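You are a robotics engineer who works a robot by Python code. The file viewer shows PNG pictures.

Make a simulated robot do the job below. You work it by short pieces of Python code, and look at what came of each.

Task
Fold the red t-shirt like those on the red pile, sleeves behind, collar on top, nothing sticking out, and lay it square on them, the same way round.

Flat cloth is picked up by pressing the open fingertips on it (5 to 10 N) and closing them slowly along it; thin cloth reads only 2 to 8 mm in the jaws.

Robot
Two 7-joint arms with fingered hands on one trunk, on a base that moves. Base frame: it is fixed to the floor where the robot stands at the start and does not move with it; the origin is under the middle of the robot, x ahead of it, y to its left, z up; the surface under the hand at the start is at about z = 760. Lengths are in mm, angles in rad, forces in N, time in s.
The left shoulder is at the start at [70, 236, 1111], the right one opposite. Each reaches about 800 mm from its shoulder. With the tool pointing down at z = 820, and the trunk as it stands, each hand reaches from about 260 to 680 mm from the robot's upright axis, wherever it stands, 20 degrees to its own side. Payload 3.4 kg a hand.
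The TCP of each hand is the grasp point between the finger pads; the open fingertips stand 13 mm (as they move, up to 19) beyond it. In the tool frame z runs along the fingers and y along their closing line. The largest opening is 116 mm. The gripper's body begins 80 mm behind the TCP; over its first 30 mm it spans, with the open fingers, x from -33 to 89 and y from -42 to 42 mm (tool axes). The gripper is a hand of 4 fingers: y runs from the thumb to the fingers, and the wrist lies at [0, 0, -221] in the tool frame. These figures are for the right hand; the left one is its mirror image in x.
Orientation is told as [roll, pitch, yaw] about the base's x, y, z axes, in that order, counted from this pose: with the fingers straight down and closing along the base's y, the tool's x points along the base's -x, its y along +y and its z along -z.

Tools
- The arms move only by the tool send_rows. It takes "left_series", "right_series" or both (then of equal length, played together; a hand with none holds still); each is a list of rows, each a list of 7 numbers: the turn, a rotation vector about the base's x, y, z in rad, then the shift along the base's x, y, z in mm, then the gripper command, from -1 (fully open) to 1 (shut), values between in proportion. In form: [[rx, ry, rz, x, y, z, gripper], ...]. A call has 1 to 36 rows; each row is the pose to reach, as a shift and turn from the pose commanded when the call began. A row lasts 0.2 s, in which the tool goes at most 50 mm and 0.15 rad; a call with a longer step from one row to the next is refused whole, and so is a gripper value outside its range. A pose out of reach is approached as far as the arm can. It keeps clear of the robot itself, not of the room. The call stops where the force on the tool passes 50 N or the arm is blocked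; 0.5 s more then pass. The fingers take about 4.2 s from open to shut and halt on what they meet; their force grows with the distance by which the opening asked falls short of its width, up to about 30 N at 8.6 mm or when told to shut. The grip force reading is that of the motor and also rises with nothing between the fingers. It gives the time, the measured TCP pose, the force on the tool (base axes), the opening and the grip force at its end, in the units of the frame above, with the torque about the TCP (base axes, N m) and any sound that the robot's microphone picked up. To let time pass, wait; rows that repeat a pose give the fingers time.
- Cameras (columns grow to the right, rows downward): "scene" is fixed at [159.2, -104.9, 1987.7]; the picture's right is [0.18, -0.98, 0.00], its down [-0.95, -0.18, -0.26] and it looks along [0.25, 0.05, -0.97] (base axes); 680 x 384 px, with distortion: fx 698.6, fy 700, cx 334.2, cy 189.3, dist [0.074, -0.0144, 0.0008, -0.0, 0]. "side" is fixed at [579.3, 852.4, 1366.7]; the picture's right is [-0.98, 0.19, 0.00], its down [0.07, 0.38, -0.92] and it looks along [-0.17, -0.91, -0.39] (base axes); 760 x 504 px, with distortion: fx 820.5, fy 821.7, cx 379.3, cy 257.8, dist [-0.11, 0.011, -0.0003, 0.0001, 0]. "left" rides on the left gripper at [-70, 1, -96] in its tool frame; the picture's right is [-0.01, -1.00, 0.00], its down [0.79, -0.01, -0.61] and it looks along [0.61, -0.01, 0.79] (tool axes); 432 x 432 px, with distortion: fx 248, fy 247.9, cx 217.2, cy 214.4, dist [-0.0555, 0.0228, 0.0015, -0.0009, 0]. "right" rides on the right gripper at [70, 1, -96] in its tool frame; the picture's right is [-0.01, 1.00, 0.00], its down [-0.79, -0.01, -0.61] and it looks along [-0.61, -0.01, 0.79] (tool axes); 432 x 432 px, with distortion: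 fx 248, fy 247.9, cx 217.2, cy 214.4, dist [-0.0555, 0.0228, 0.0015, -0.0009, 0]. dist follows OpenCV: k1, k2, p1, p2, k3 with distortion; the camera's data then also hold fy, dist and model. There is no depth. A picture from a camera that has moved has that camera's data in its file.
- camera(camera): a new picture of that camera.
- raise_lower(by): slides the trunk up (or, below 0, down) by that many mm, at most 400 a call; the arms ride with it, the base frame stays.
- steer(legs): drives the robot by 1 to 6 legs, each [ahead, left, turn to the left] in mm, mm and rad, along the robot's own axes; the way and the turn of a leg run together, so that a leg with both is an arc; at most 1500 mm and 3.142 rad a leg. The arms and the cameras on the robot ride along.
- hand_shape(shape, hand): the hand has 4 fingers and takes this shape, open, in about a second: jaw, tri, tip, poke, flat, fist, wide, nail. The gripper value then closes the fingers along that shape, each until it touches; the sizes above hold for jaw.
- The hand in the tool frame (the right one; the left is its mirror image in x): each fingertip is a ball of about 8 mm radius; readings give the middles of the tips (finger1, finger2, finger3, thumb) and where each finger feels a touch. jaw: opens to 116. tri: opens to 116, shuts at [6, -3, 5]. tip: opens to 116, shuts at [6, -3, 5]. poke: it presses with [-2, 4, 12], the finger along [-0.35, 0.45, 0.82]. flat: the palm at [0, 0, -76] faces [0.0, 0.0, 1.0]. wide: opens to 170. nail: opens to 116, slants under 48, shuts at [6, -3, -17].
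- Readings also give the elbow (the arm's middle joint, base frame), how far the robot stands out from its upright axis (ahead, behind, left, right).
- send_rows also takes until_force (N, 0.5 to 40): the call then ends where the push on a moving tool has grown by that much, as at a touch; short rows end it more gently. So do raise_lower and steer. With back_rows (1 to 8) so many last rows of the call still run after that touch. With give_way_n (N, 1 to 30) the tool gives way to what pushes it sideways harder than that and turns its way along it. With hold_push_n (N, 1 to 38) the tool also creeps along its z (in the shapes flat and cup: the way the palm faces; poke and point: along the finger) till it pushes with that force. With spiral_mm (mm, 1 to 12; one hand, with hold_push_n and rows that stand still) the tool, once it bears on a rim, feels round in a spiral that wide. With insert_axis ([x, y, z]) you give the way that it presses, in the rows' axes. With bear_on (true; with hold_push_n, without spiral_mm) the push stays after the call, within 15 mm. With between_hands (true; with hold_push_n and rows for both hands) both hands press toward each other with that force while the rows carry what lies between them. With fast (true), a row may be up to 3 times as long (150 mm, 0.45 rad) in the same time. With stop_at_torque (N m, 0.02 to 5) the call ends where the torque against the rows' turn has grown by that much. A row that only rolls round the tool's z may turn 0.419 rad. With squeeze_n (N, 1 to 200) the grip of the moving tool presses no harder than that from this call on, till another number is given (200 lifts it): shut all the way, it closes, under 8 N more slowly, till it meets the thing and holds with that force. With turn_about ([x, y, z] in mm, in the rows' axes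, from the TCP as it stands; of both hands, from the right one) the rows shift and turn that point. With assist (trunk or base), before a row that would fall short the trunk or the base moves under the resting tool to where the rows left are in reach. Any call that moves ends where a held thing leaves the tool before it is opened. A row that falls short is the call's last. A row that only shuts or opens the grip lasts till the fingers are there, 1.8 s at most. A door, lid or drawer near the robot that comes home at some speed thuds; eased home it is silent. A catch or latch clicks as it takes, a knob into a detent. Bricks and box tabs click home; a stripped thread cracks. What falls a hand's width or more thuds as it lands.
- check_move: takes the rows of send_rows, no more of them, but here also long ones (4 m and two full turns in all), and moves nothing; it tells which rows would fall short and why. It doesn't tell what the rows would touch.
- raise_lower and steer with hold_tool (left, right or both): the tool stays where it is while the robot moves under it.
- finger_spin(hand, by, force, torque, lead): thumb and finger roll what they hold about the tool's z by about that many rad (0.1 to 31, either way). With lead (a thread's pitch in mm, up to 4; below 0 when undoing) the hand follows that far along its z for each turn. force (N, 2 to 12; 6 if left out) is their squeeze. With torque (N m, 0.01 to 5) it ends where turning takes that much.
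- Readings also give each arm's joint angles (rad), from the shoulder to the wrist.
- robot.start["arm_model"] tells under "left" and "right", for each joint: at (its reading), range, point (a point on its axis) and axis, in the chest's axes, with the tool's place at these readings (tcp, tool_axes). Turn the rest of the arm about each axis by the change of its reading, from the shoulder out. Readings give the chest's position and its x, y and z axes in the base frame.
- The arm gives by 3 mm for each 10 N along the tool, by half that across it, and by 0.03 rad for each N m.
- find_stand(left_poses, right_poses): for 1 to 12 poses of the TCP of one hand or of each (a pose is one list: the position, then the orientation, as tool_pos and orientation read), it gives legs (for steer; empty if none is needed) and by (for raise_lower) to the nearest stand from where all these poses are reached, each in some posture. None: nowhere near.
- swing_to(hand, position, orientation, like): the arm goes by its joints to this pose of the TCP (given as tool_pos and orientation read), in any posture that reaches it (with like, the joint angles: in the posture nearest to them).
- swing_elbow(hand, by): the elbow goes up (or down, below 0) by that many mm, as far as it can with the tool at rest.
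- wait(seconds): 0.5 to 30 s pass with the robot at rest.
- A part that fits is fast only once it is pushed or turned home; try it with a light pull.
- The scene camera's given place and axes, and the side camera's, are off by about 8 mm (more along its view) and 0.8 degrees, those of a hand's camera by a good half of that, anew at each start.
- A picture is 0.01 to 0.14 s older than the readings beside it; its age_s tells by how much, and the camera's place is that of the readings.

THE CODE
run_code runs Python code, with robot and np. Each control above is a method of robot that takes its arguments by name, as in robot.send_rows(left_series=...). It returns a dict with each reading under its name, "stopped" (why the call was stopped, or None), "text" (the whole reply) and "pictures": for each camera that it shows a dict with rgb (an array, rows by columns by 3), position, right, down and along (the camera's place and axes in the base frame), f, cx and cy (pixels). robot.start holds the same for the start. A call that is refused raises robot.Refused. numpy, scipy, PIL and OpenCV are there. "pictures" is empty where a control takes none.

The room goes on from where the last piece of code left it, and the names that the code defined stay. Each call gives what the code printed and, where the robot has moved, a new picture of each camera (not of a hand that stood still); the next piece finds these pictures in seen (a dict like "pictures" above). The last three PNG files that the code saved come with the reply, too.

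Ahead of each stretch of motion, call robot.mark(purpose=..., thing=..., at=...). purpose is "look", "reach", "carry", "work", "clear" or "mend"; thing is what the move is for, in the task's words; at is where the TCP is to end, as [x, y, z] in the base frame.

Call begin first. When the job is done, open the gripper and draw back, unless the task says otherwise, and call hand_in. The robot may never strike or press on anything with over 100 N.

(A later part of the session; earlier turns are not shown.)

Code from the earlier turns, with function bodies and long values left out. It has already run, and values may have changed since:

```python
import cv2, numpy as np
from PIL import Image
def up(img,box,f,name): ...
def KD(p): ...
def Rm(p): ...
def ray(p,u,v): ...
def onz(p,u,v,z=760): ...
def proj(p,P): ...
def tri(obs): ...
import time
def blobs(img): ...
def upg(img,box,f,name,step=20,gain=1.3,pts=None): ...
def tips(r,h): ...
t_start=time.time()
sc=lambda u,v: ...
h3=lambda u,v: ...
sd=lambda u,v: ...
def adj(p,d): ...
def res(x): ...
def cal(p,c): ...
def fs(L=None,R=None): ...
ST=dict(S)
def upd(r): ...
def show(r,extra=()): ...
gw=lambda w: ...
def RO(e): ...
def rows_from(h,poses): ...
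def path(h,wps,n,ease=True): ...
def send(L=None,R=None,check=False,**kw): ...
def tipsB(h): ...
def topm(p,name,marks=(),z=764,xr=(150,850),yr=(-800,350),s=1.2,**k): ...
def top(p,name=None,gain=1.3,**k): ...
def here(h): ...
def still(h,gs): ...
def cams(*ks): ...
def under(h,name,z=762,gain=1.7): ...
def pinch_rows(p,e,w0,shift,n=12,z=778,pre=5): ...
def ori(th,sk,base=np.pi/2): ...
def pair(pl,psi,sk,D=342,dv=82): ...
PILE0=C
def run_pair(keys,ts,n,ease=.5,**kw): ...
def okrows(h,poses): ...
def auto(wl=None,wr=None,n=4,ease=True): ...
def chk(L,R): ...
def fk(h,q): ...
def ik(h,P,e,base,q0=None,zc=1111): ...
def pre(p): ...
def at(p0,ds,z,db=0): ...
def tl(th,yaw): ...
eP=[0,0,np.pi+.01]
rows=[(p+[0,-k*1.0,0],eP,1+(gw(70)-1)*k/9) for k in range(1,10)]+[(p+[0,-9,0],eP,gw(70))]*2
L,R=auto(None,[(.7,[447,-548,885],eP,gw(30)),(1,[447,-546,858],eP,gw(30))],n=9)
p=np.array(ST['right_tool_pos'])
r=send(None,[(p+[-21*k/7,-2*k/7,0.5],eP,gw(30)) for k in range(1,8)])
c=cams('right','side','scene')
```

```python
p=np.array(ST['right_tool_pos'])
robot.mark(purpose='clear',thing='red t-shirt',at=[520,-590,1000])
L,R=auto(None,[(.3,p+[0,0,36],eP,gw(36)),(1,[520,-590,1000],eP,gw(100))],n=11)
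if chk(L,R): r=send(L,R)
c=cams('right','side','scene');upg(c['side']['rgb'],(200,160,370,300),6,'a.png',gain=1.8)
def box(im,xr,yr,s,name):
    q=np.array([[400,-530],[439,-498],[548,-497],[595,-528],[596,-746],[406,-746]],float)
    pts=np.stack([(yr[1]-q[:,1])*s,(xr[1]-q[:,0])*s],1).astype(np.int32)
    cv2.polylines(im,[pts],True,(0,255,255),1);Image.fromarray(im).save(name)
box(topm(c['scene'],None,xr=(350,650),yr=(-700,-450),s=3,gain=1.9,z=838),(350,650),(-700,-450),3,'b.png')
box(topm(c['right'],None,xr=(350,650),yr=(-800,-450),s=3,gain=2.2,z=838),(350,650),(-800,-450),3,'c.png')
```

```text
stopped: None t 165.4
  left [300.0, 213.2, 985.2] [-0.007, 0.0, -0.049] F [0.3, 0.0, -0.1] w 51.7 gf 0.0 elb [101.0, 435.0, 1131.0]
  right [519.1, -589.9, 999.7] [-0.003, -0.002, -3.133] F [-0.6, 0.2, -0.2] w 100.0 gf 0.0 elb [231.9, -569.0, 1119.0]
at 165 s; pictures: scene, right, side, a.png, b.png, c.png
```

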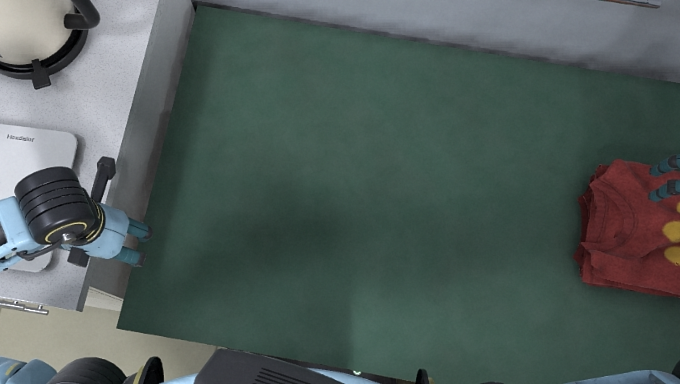

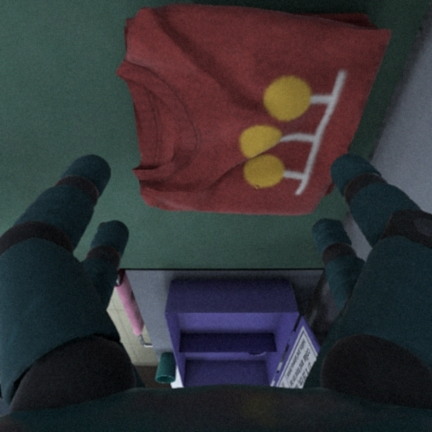

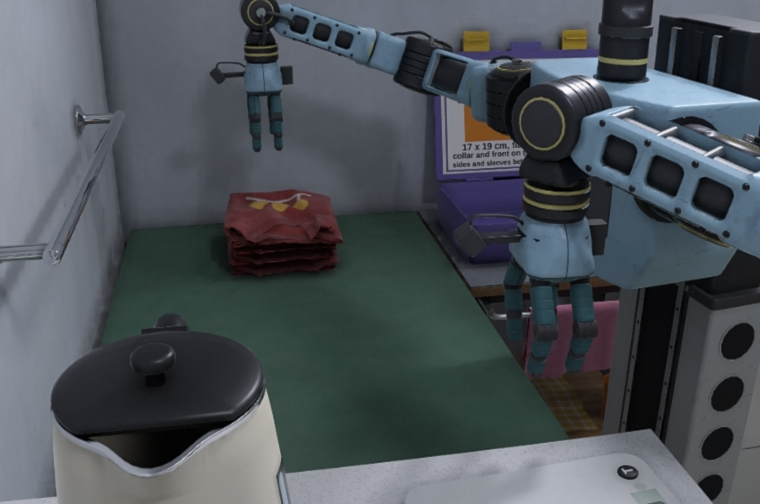

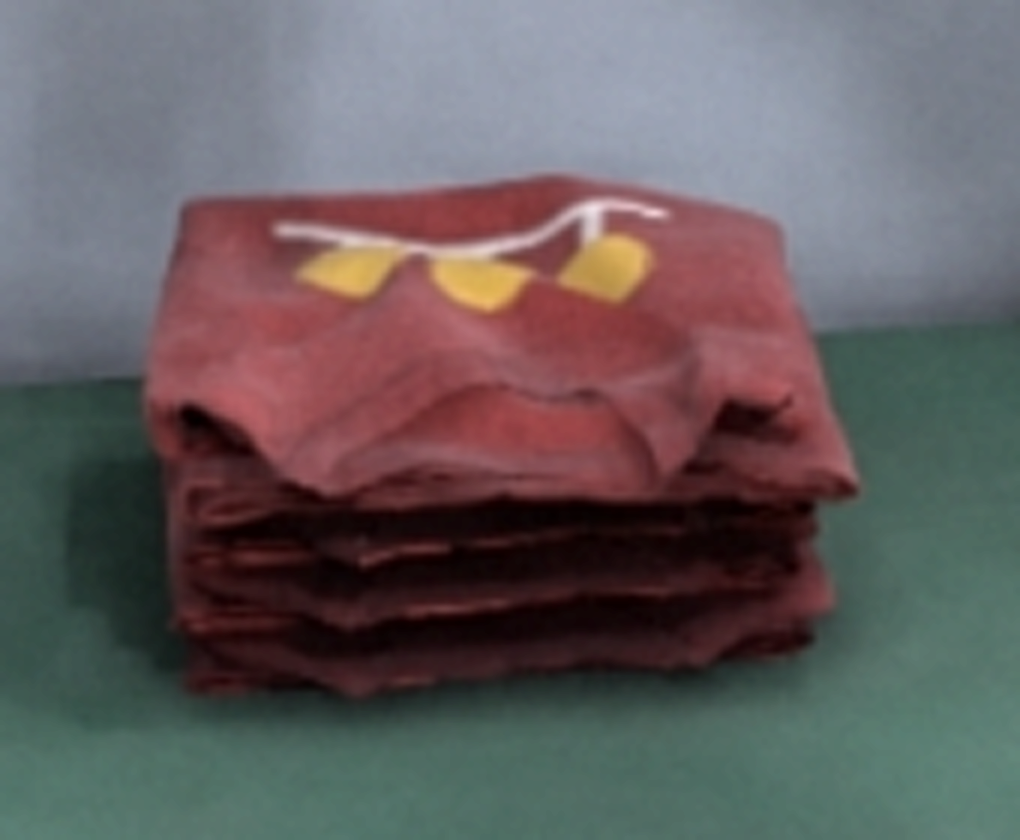

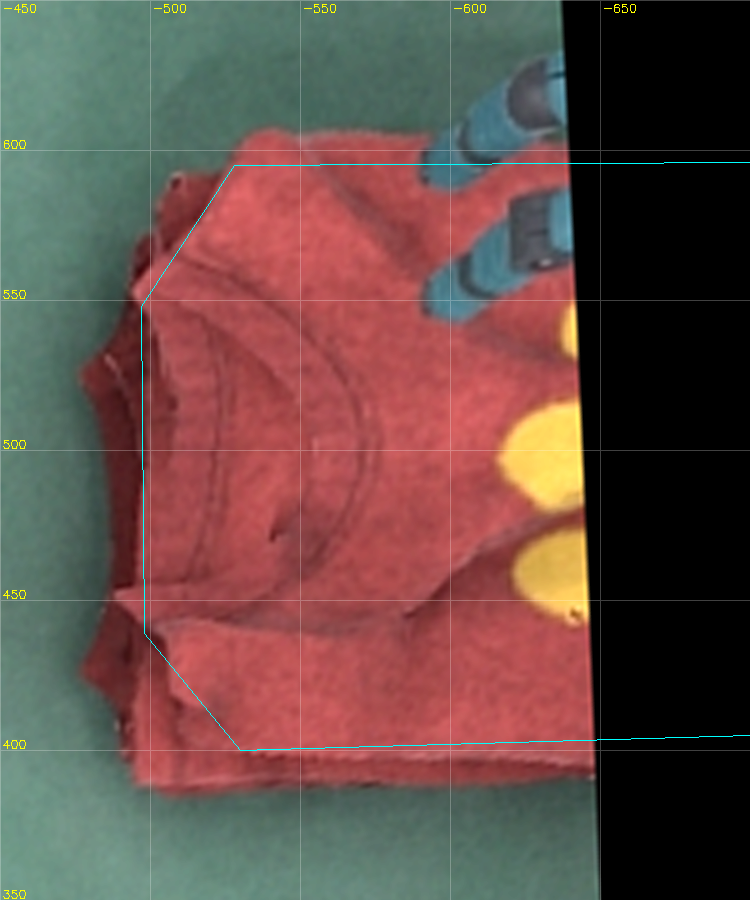

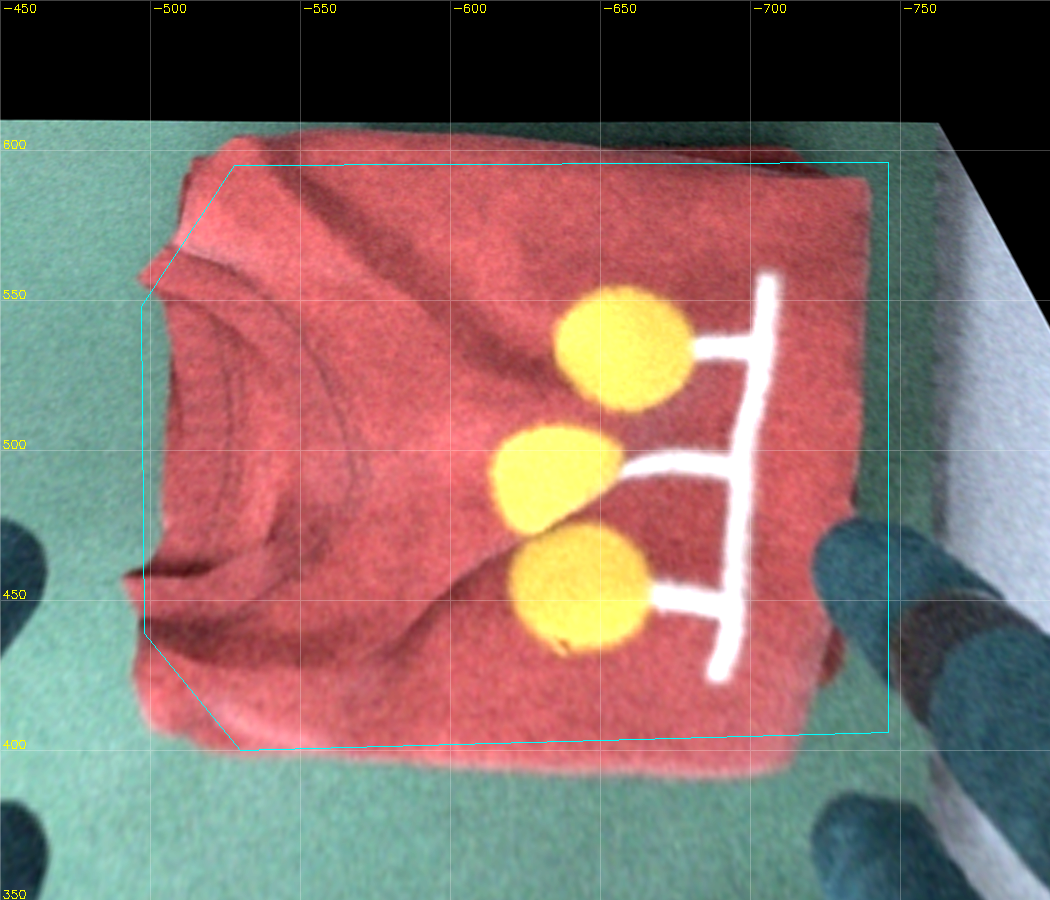

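```python
s6=lambda u,v:(200+u/6-.42,160+v/6-.42)
def rpx(x,y,z=838): return proj(c['right'],[x,y,z])[0]
pairs={'barFar':(s6(275,230),rpx(559,-706)),'barNear':(s6(668,215),rpx(423,-689)),'barMid':(s6(470,250),rpx(494,-697)),'stemN':(s6(593,207),rpx(448,-694)),
'cF':(s6(352,270),rpx(534,-658)),'cM':(s6(480,284),rpx(491,-634)),'cN':(s6(610,270),rpx(454,-644)),'neck':(s6(470,385),rpx(500,-549)),
'colF':(s6(325,495),rpx(557,-496)),'colN':(s6(660,490),rpx(458,-490)),'foldF':(s6(183,207),rpx(590,-739)),'foldN':(s6(780,225),rpx(394,-713)),'shF':(s6(148,400),rpx(603,-530))}
for k,(u,w) in pairs.items():
    X,e=tri([(c['side'],*u),(c['right'],*w)]);print(k,X.round(),e)
# pile top before, from the earlier side picture with the known places of its print
for k,(u,v),y in[('barMid',(279,212),-716),('cM',(281,221),-648),('cF',(257.6,218.3),-668),('cN',(300.9,214.5),-668)]:
    d=ray(PILE0['side'],u,v);o=PILE0['side']['position'];print('pile',k,(o+d*(y-o[1])/d[1]).round())
```

```text
barFar [ 560. -701.  849.] [array([0.1, 0. ]), array([ 0. , -0.2])]
barNear [ 432. -684.  852.] [array([-0.2,  0.2]), array([0. , 0.3])]
barMid [ 496. -696.  840.] [array([ 0.4, -0.2]), array([ 0. , -0.9])]
stemN [ 456. -687.  855.] [array([-0.3,  0.2]), array([0. , 0.7])]
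cF [ 537. -655.  850.] [array([ 0.2, -0. ]), array([ 0. , -0.5])]
cM [ 497. -632.  850.] [array([ 0.4, -0.2]), array([-0. , -0.9])]
cN [ 456. -642.  847.] [array([-0.9,  0.6]), array([0.1, 1.9])]
neck [ 505. -550.  846.] [array([ 0.9, -0.3]), array([-0.2, -1.9])]
colF [ 555. -495.  835.] [array([-0.8,  0.2]), array([0.3, 1.7])]
colN [ 455. -488.  832.] [array([ 0.1, -0. ]), array([-0. , -0.1])]
foldF [ 590. -733.  849.] [array([0.1, 0. ]), array([ 0.1, -0.4])]
foldN [ 391. -715.  835.] [array([-0.4,  0.4]), array([0.1, 0.7])]
shF [ 603. -534.  854.] [array([0.5, 0. ]), array([-0.2, -1.4])]
pile barMid [ 494. -716.  810.]
pile cM [ 495. -648.  815.]
pile cF [ 540. -668.  817.]
pile cN [ 454. -668.  819.]
at 165 s; pictures: none, as the robot has not moved
```

```python
robot.mark(purpose='work',thing='red t-shirt',at=[444,-694,845])
L,R=auto(None,[(.7,[442,-666,895],eP,gw(34)),(1,[436,-670,862],eP,gw(30))],n=12)
if chk(L,R):
    r=send(L,R)
    p=np.array(ST['right_tool_pos'])
    r=send(None,[(p+[0,0,-3*k],eP,gw(30)) for k in range(1,11)],until_force=3)
    p=np.array(ST['right_tool_pos'])
    r=send(None,[(p+[8*k/8,-24*k/8,-0.5],eP,gw(30)) for k in range(1,9)])
c=cams('right','side','scene');upg(c['side']['rgb'],(200,160,370,300),6,'a.png',gain=1.8)
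box(topm(c['scene'],None,xr=(350,650),yr=(-700,-450),s=3,gain=1.9,z=838),(350,650),(-700,-450),3,'b.png')
box(topm(c['right'],None,xr=(350,650),yr=(-800,-450),s=3,gain=2.2,z=835),(350,650),(-800,-450),3,'c.png')
```

```text
stopped: None t 168.3
  left [300.3, 213.0, 985.1] [-0.007, 0.002, -0.051] F [0.0, 0.0, 0.1] w 51.7 gf 0.0 elb [101.0, 435.0, 1130.0]
  right [436.6, -670.5, 861.6] [-0.003, -0.002, -3.133] F [-0.2, -0.2, 0.3] w 30.8 gf 0.0 elb [146.0, -582.0, 1121.1]
stopped: stopped in row 8 (right hand): the force on the tool changed by as much as was asked; the commanded pose now lies on the row's line, as far along as the tool got t 170.5
  left [300.3, 213.4, 985.0] [-0.007, 0.002, -0.049] F [0.1, 0.0, -0.4] w 51.7 gf 0.1 elb [102.0, 435.0, 1130.1]
  right [436.7, -670.5, 844.9] [0.003, -0.002, -3.124] F [0.4, 0.2, 2.1] w 30.8 gf 0.2 elb [148.0, -582.0, 1120.0]
stopped: None t 172.8
  left [300.3, 213.5, 985.1] [-0.009, 0.0, -0.049] F [0.2, 0.2, -0.3] w 51.7 gf 0.1 elb [102.0, 435.0, 1130.1]
  right [444.2, -694.1, 844.0] [0.0, 0.003, -3.133] F [-0.2, 1.3, 1.6] w 31.1 gf 0.2 elb [163.0, -582.0, 1117.0]
at 173 s; pictures: scene, right, side, a.png, b.png, c.png
```

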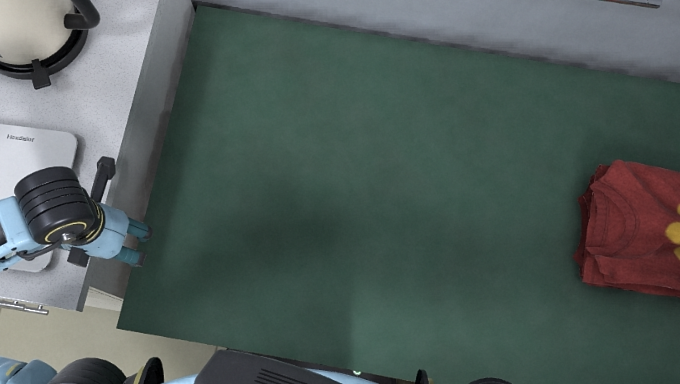

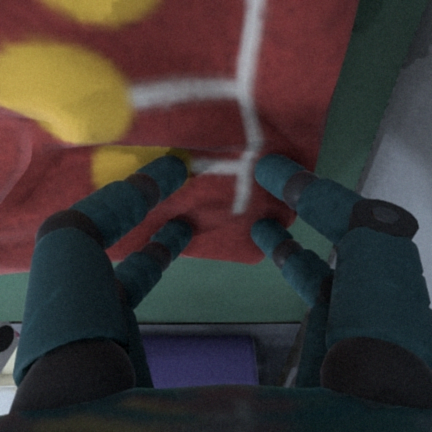

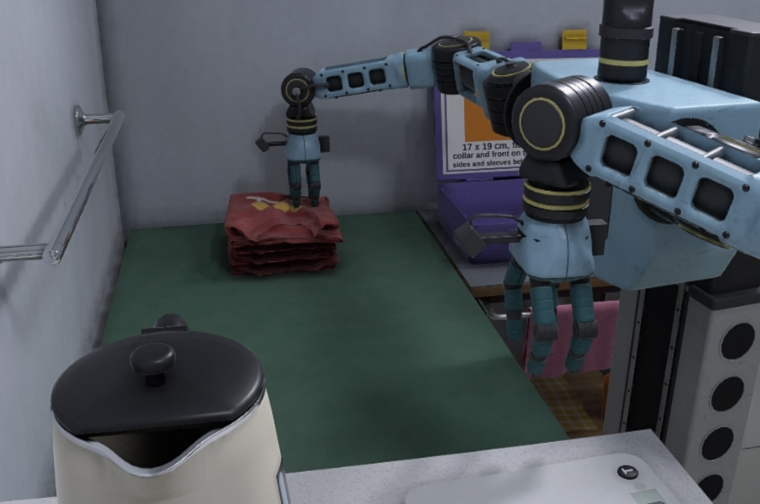

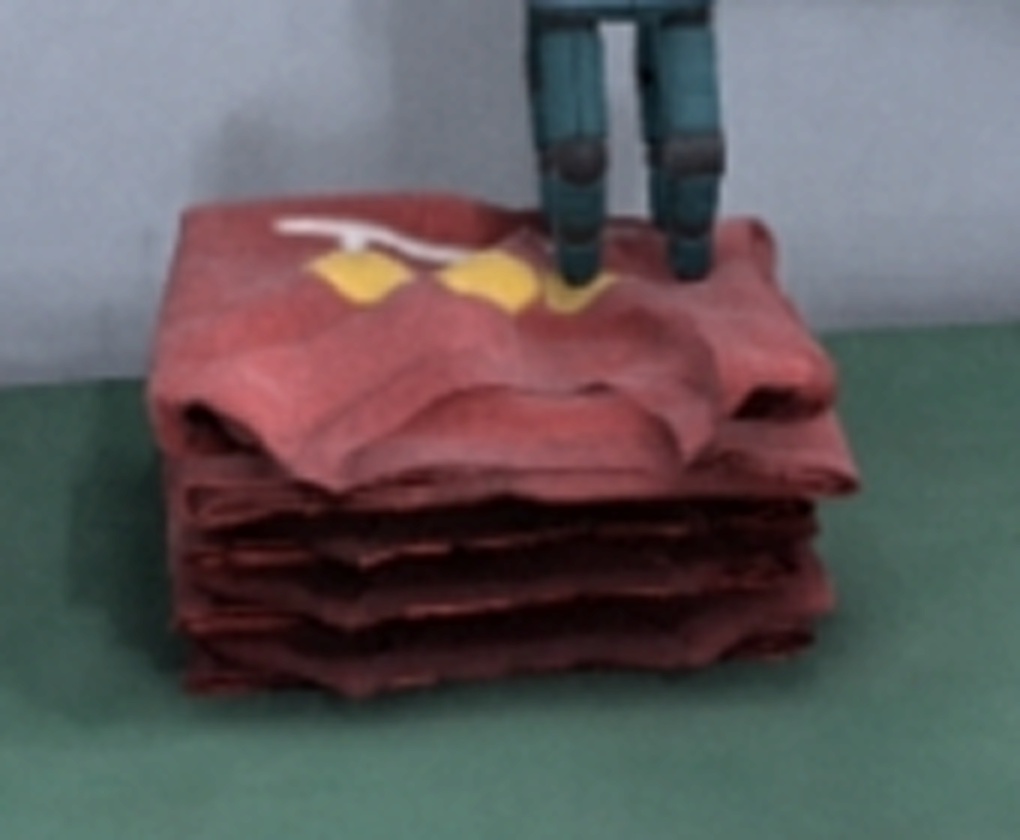

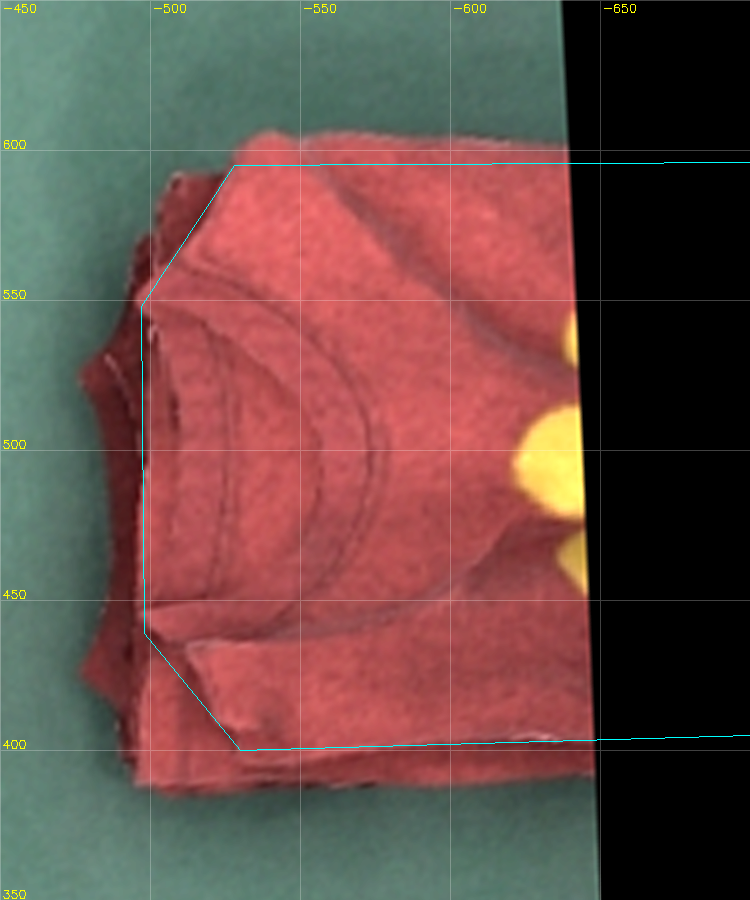

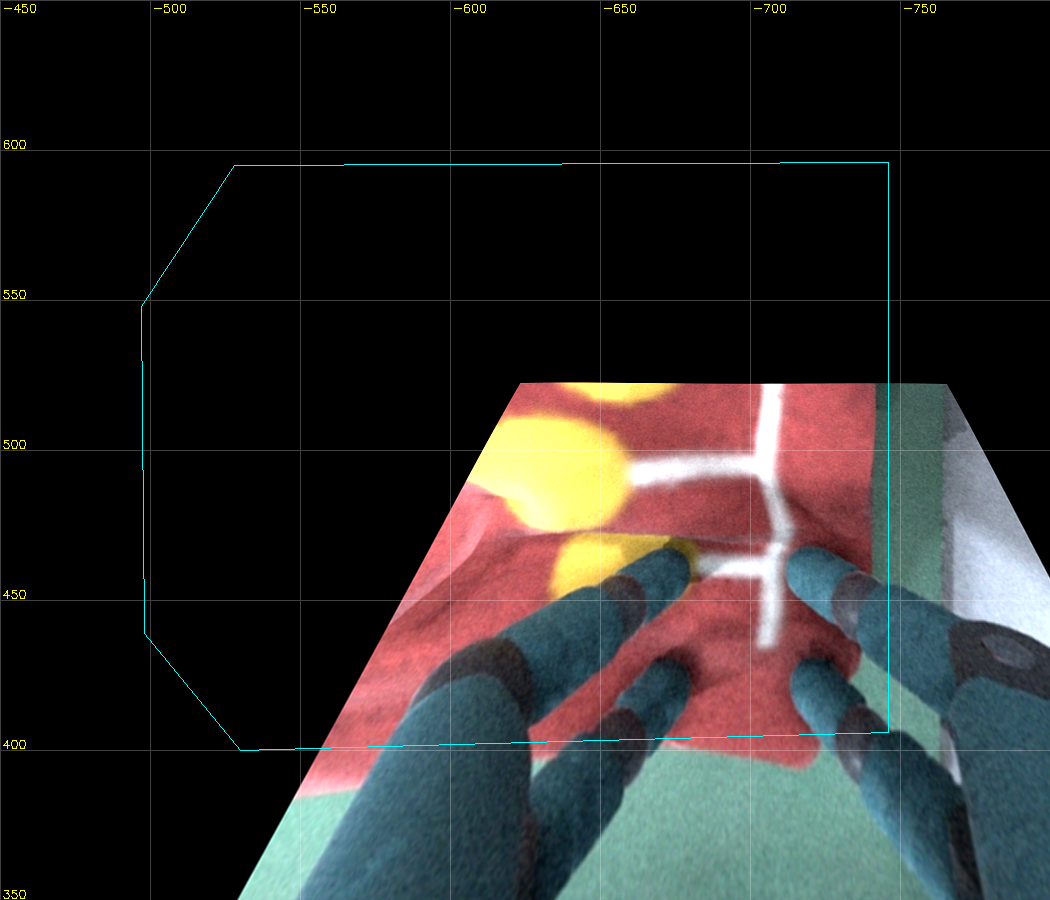

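```python
p=np.array(ST['right_tool_pos'])
robot.mark(purpose='clear',thing='red t-shirt',at=[515,-610,1030])
L,R=auto(None,[(.25,p+[0,0,38],eP,gw(34)),(1,[515,-610,1030],eP,-1)],n=15)
if chk(L,R): r=send(L,R)
c=cams('right','side','scene');upg(c['side']['rgb'],(200,160,370,300),6,'a.png',gain=1.8)
box(topm(c['scene'],None,xr=(350,650),yr=(-700,-450),s=3,gain=1.9,z=838),(350,650),(-700,-450),3,'b.png')
box(topm(c['right'],None,xr=(350,650),yr=(-800,-450),s=3,gain=2.2,z=840),(350,650),(-800,-450),3,'c.png')
```

```text
stopped: None t 176.8
  left [300.3, 213.2, 985.2] [-0.007, 0.0, -0.049] F [-0.1, -0.3, -0.3] w 51.7 gf 0.0 elb [101.0, 435.0, 1130.0]
  right [515.2, -610.6, 1029.5] [0.0, 0.002, -3.135] F [-0.3, -0.5, 0.0] w 115.4 gf 0.0 elb [238.0, -567.0, 1127.0]
at 177 s; pictures: scene, right, side, a.png, b.png, c.png
```

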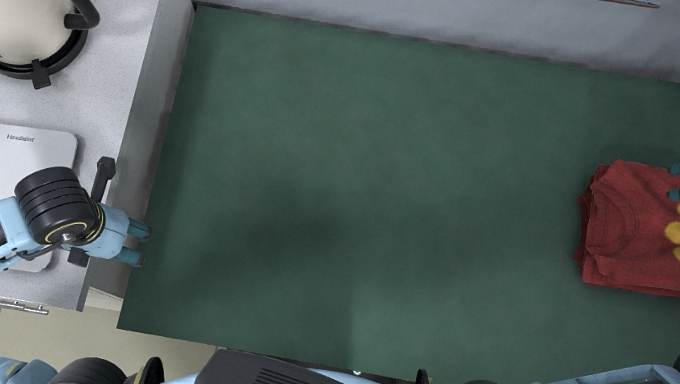

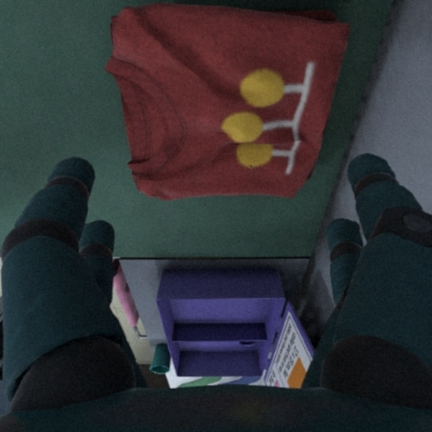

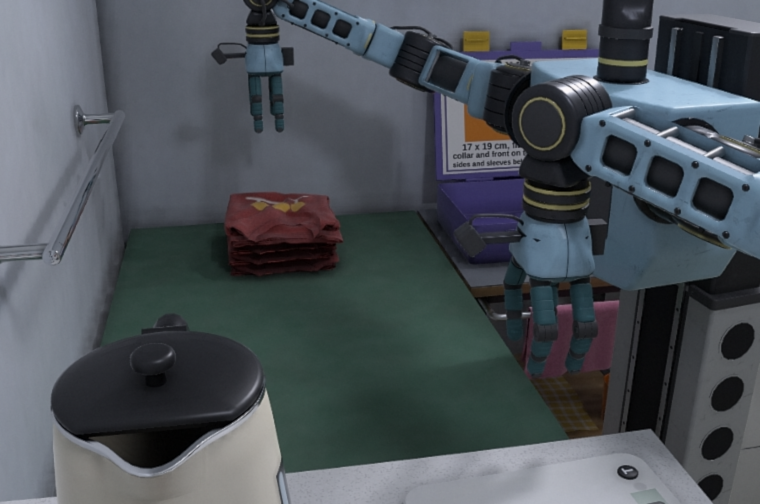

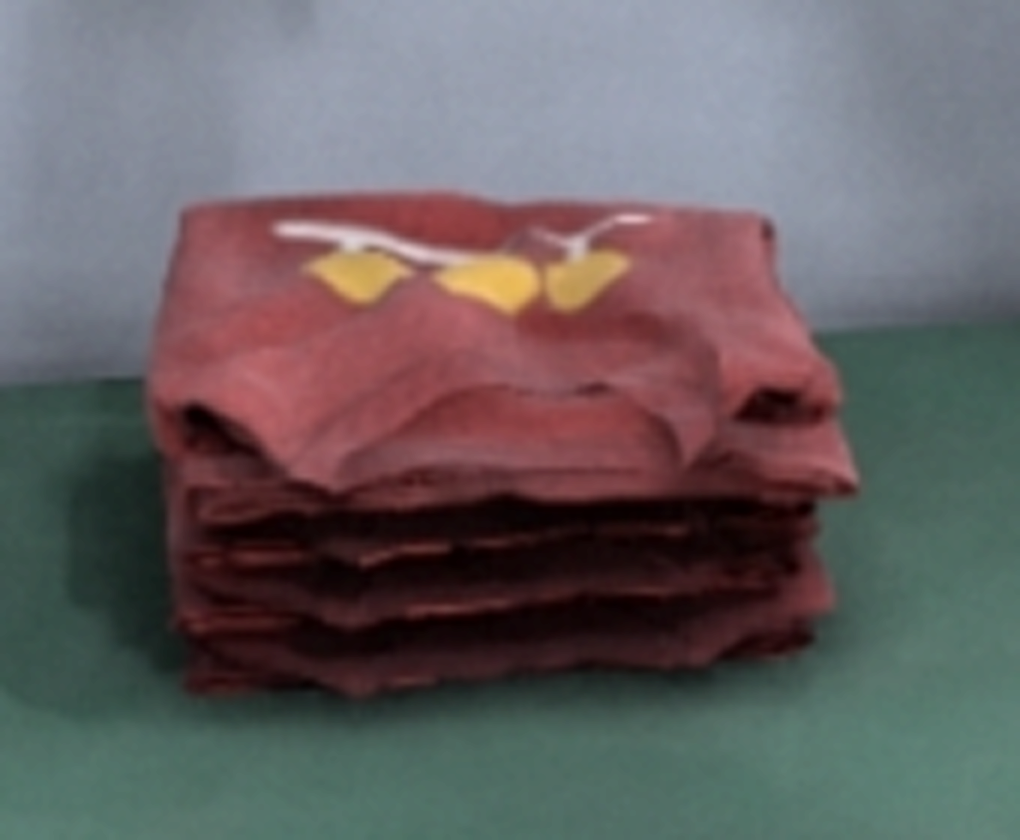

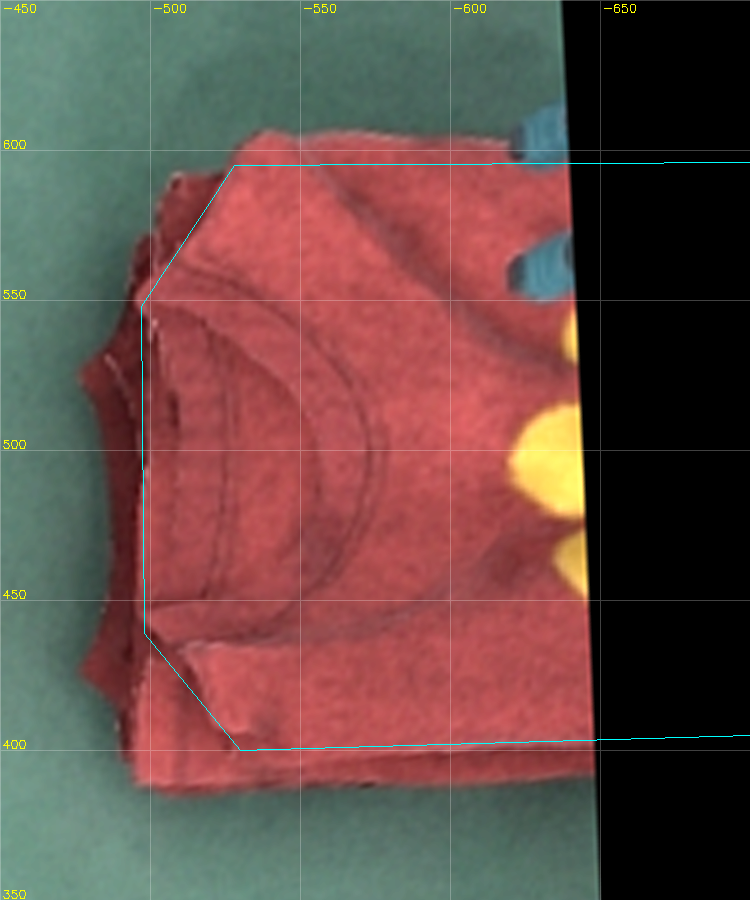

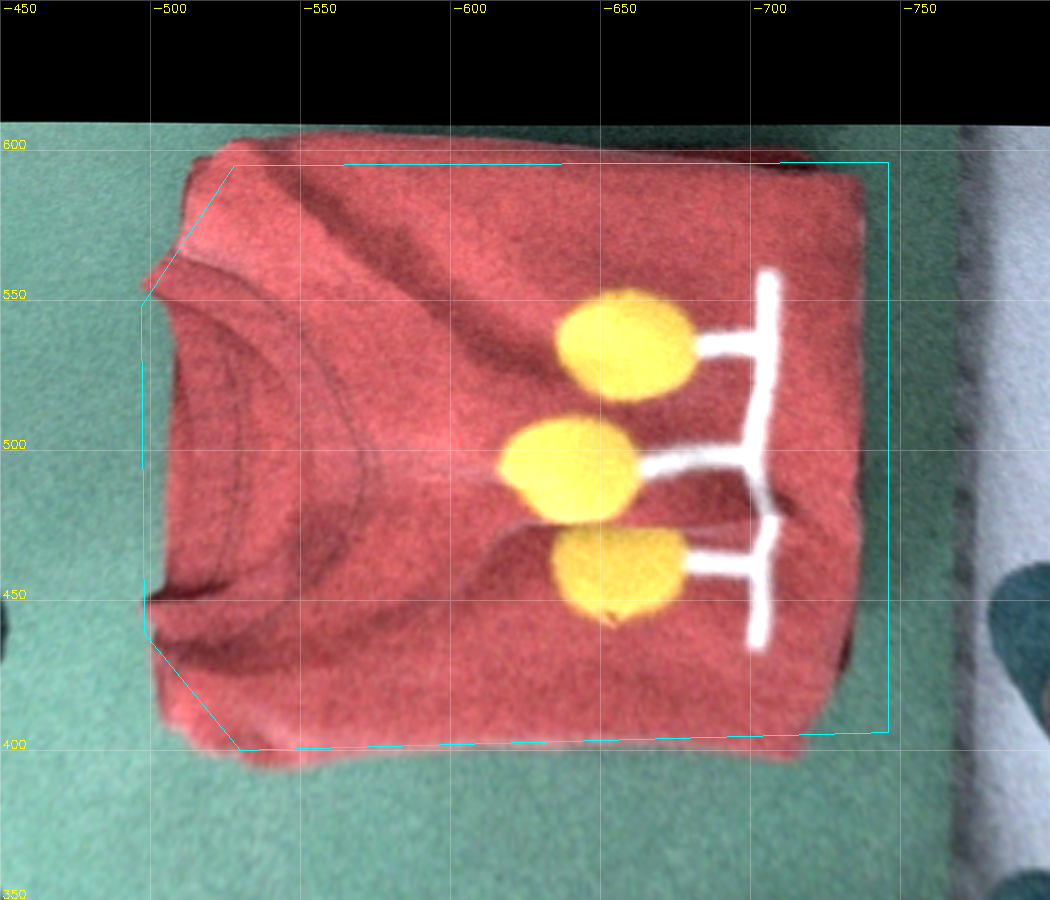

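Request:
hand_in()

```text
Handed in.
```

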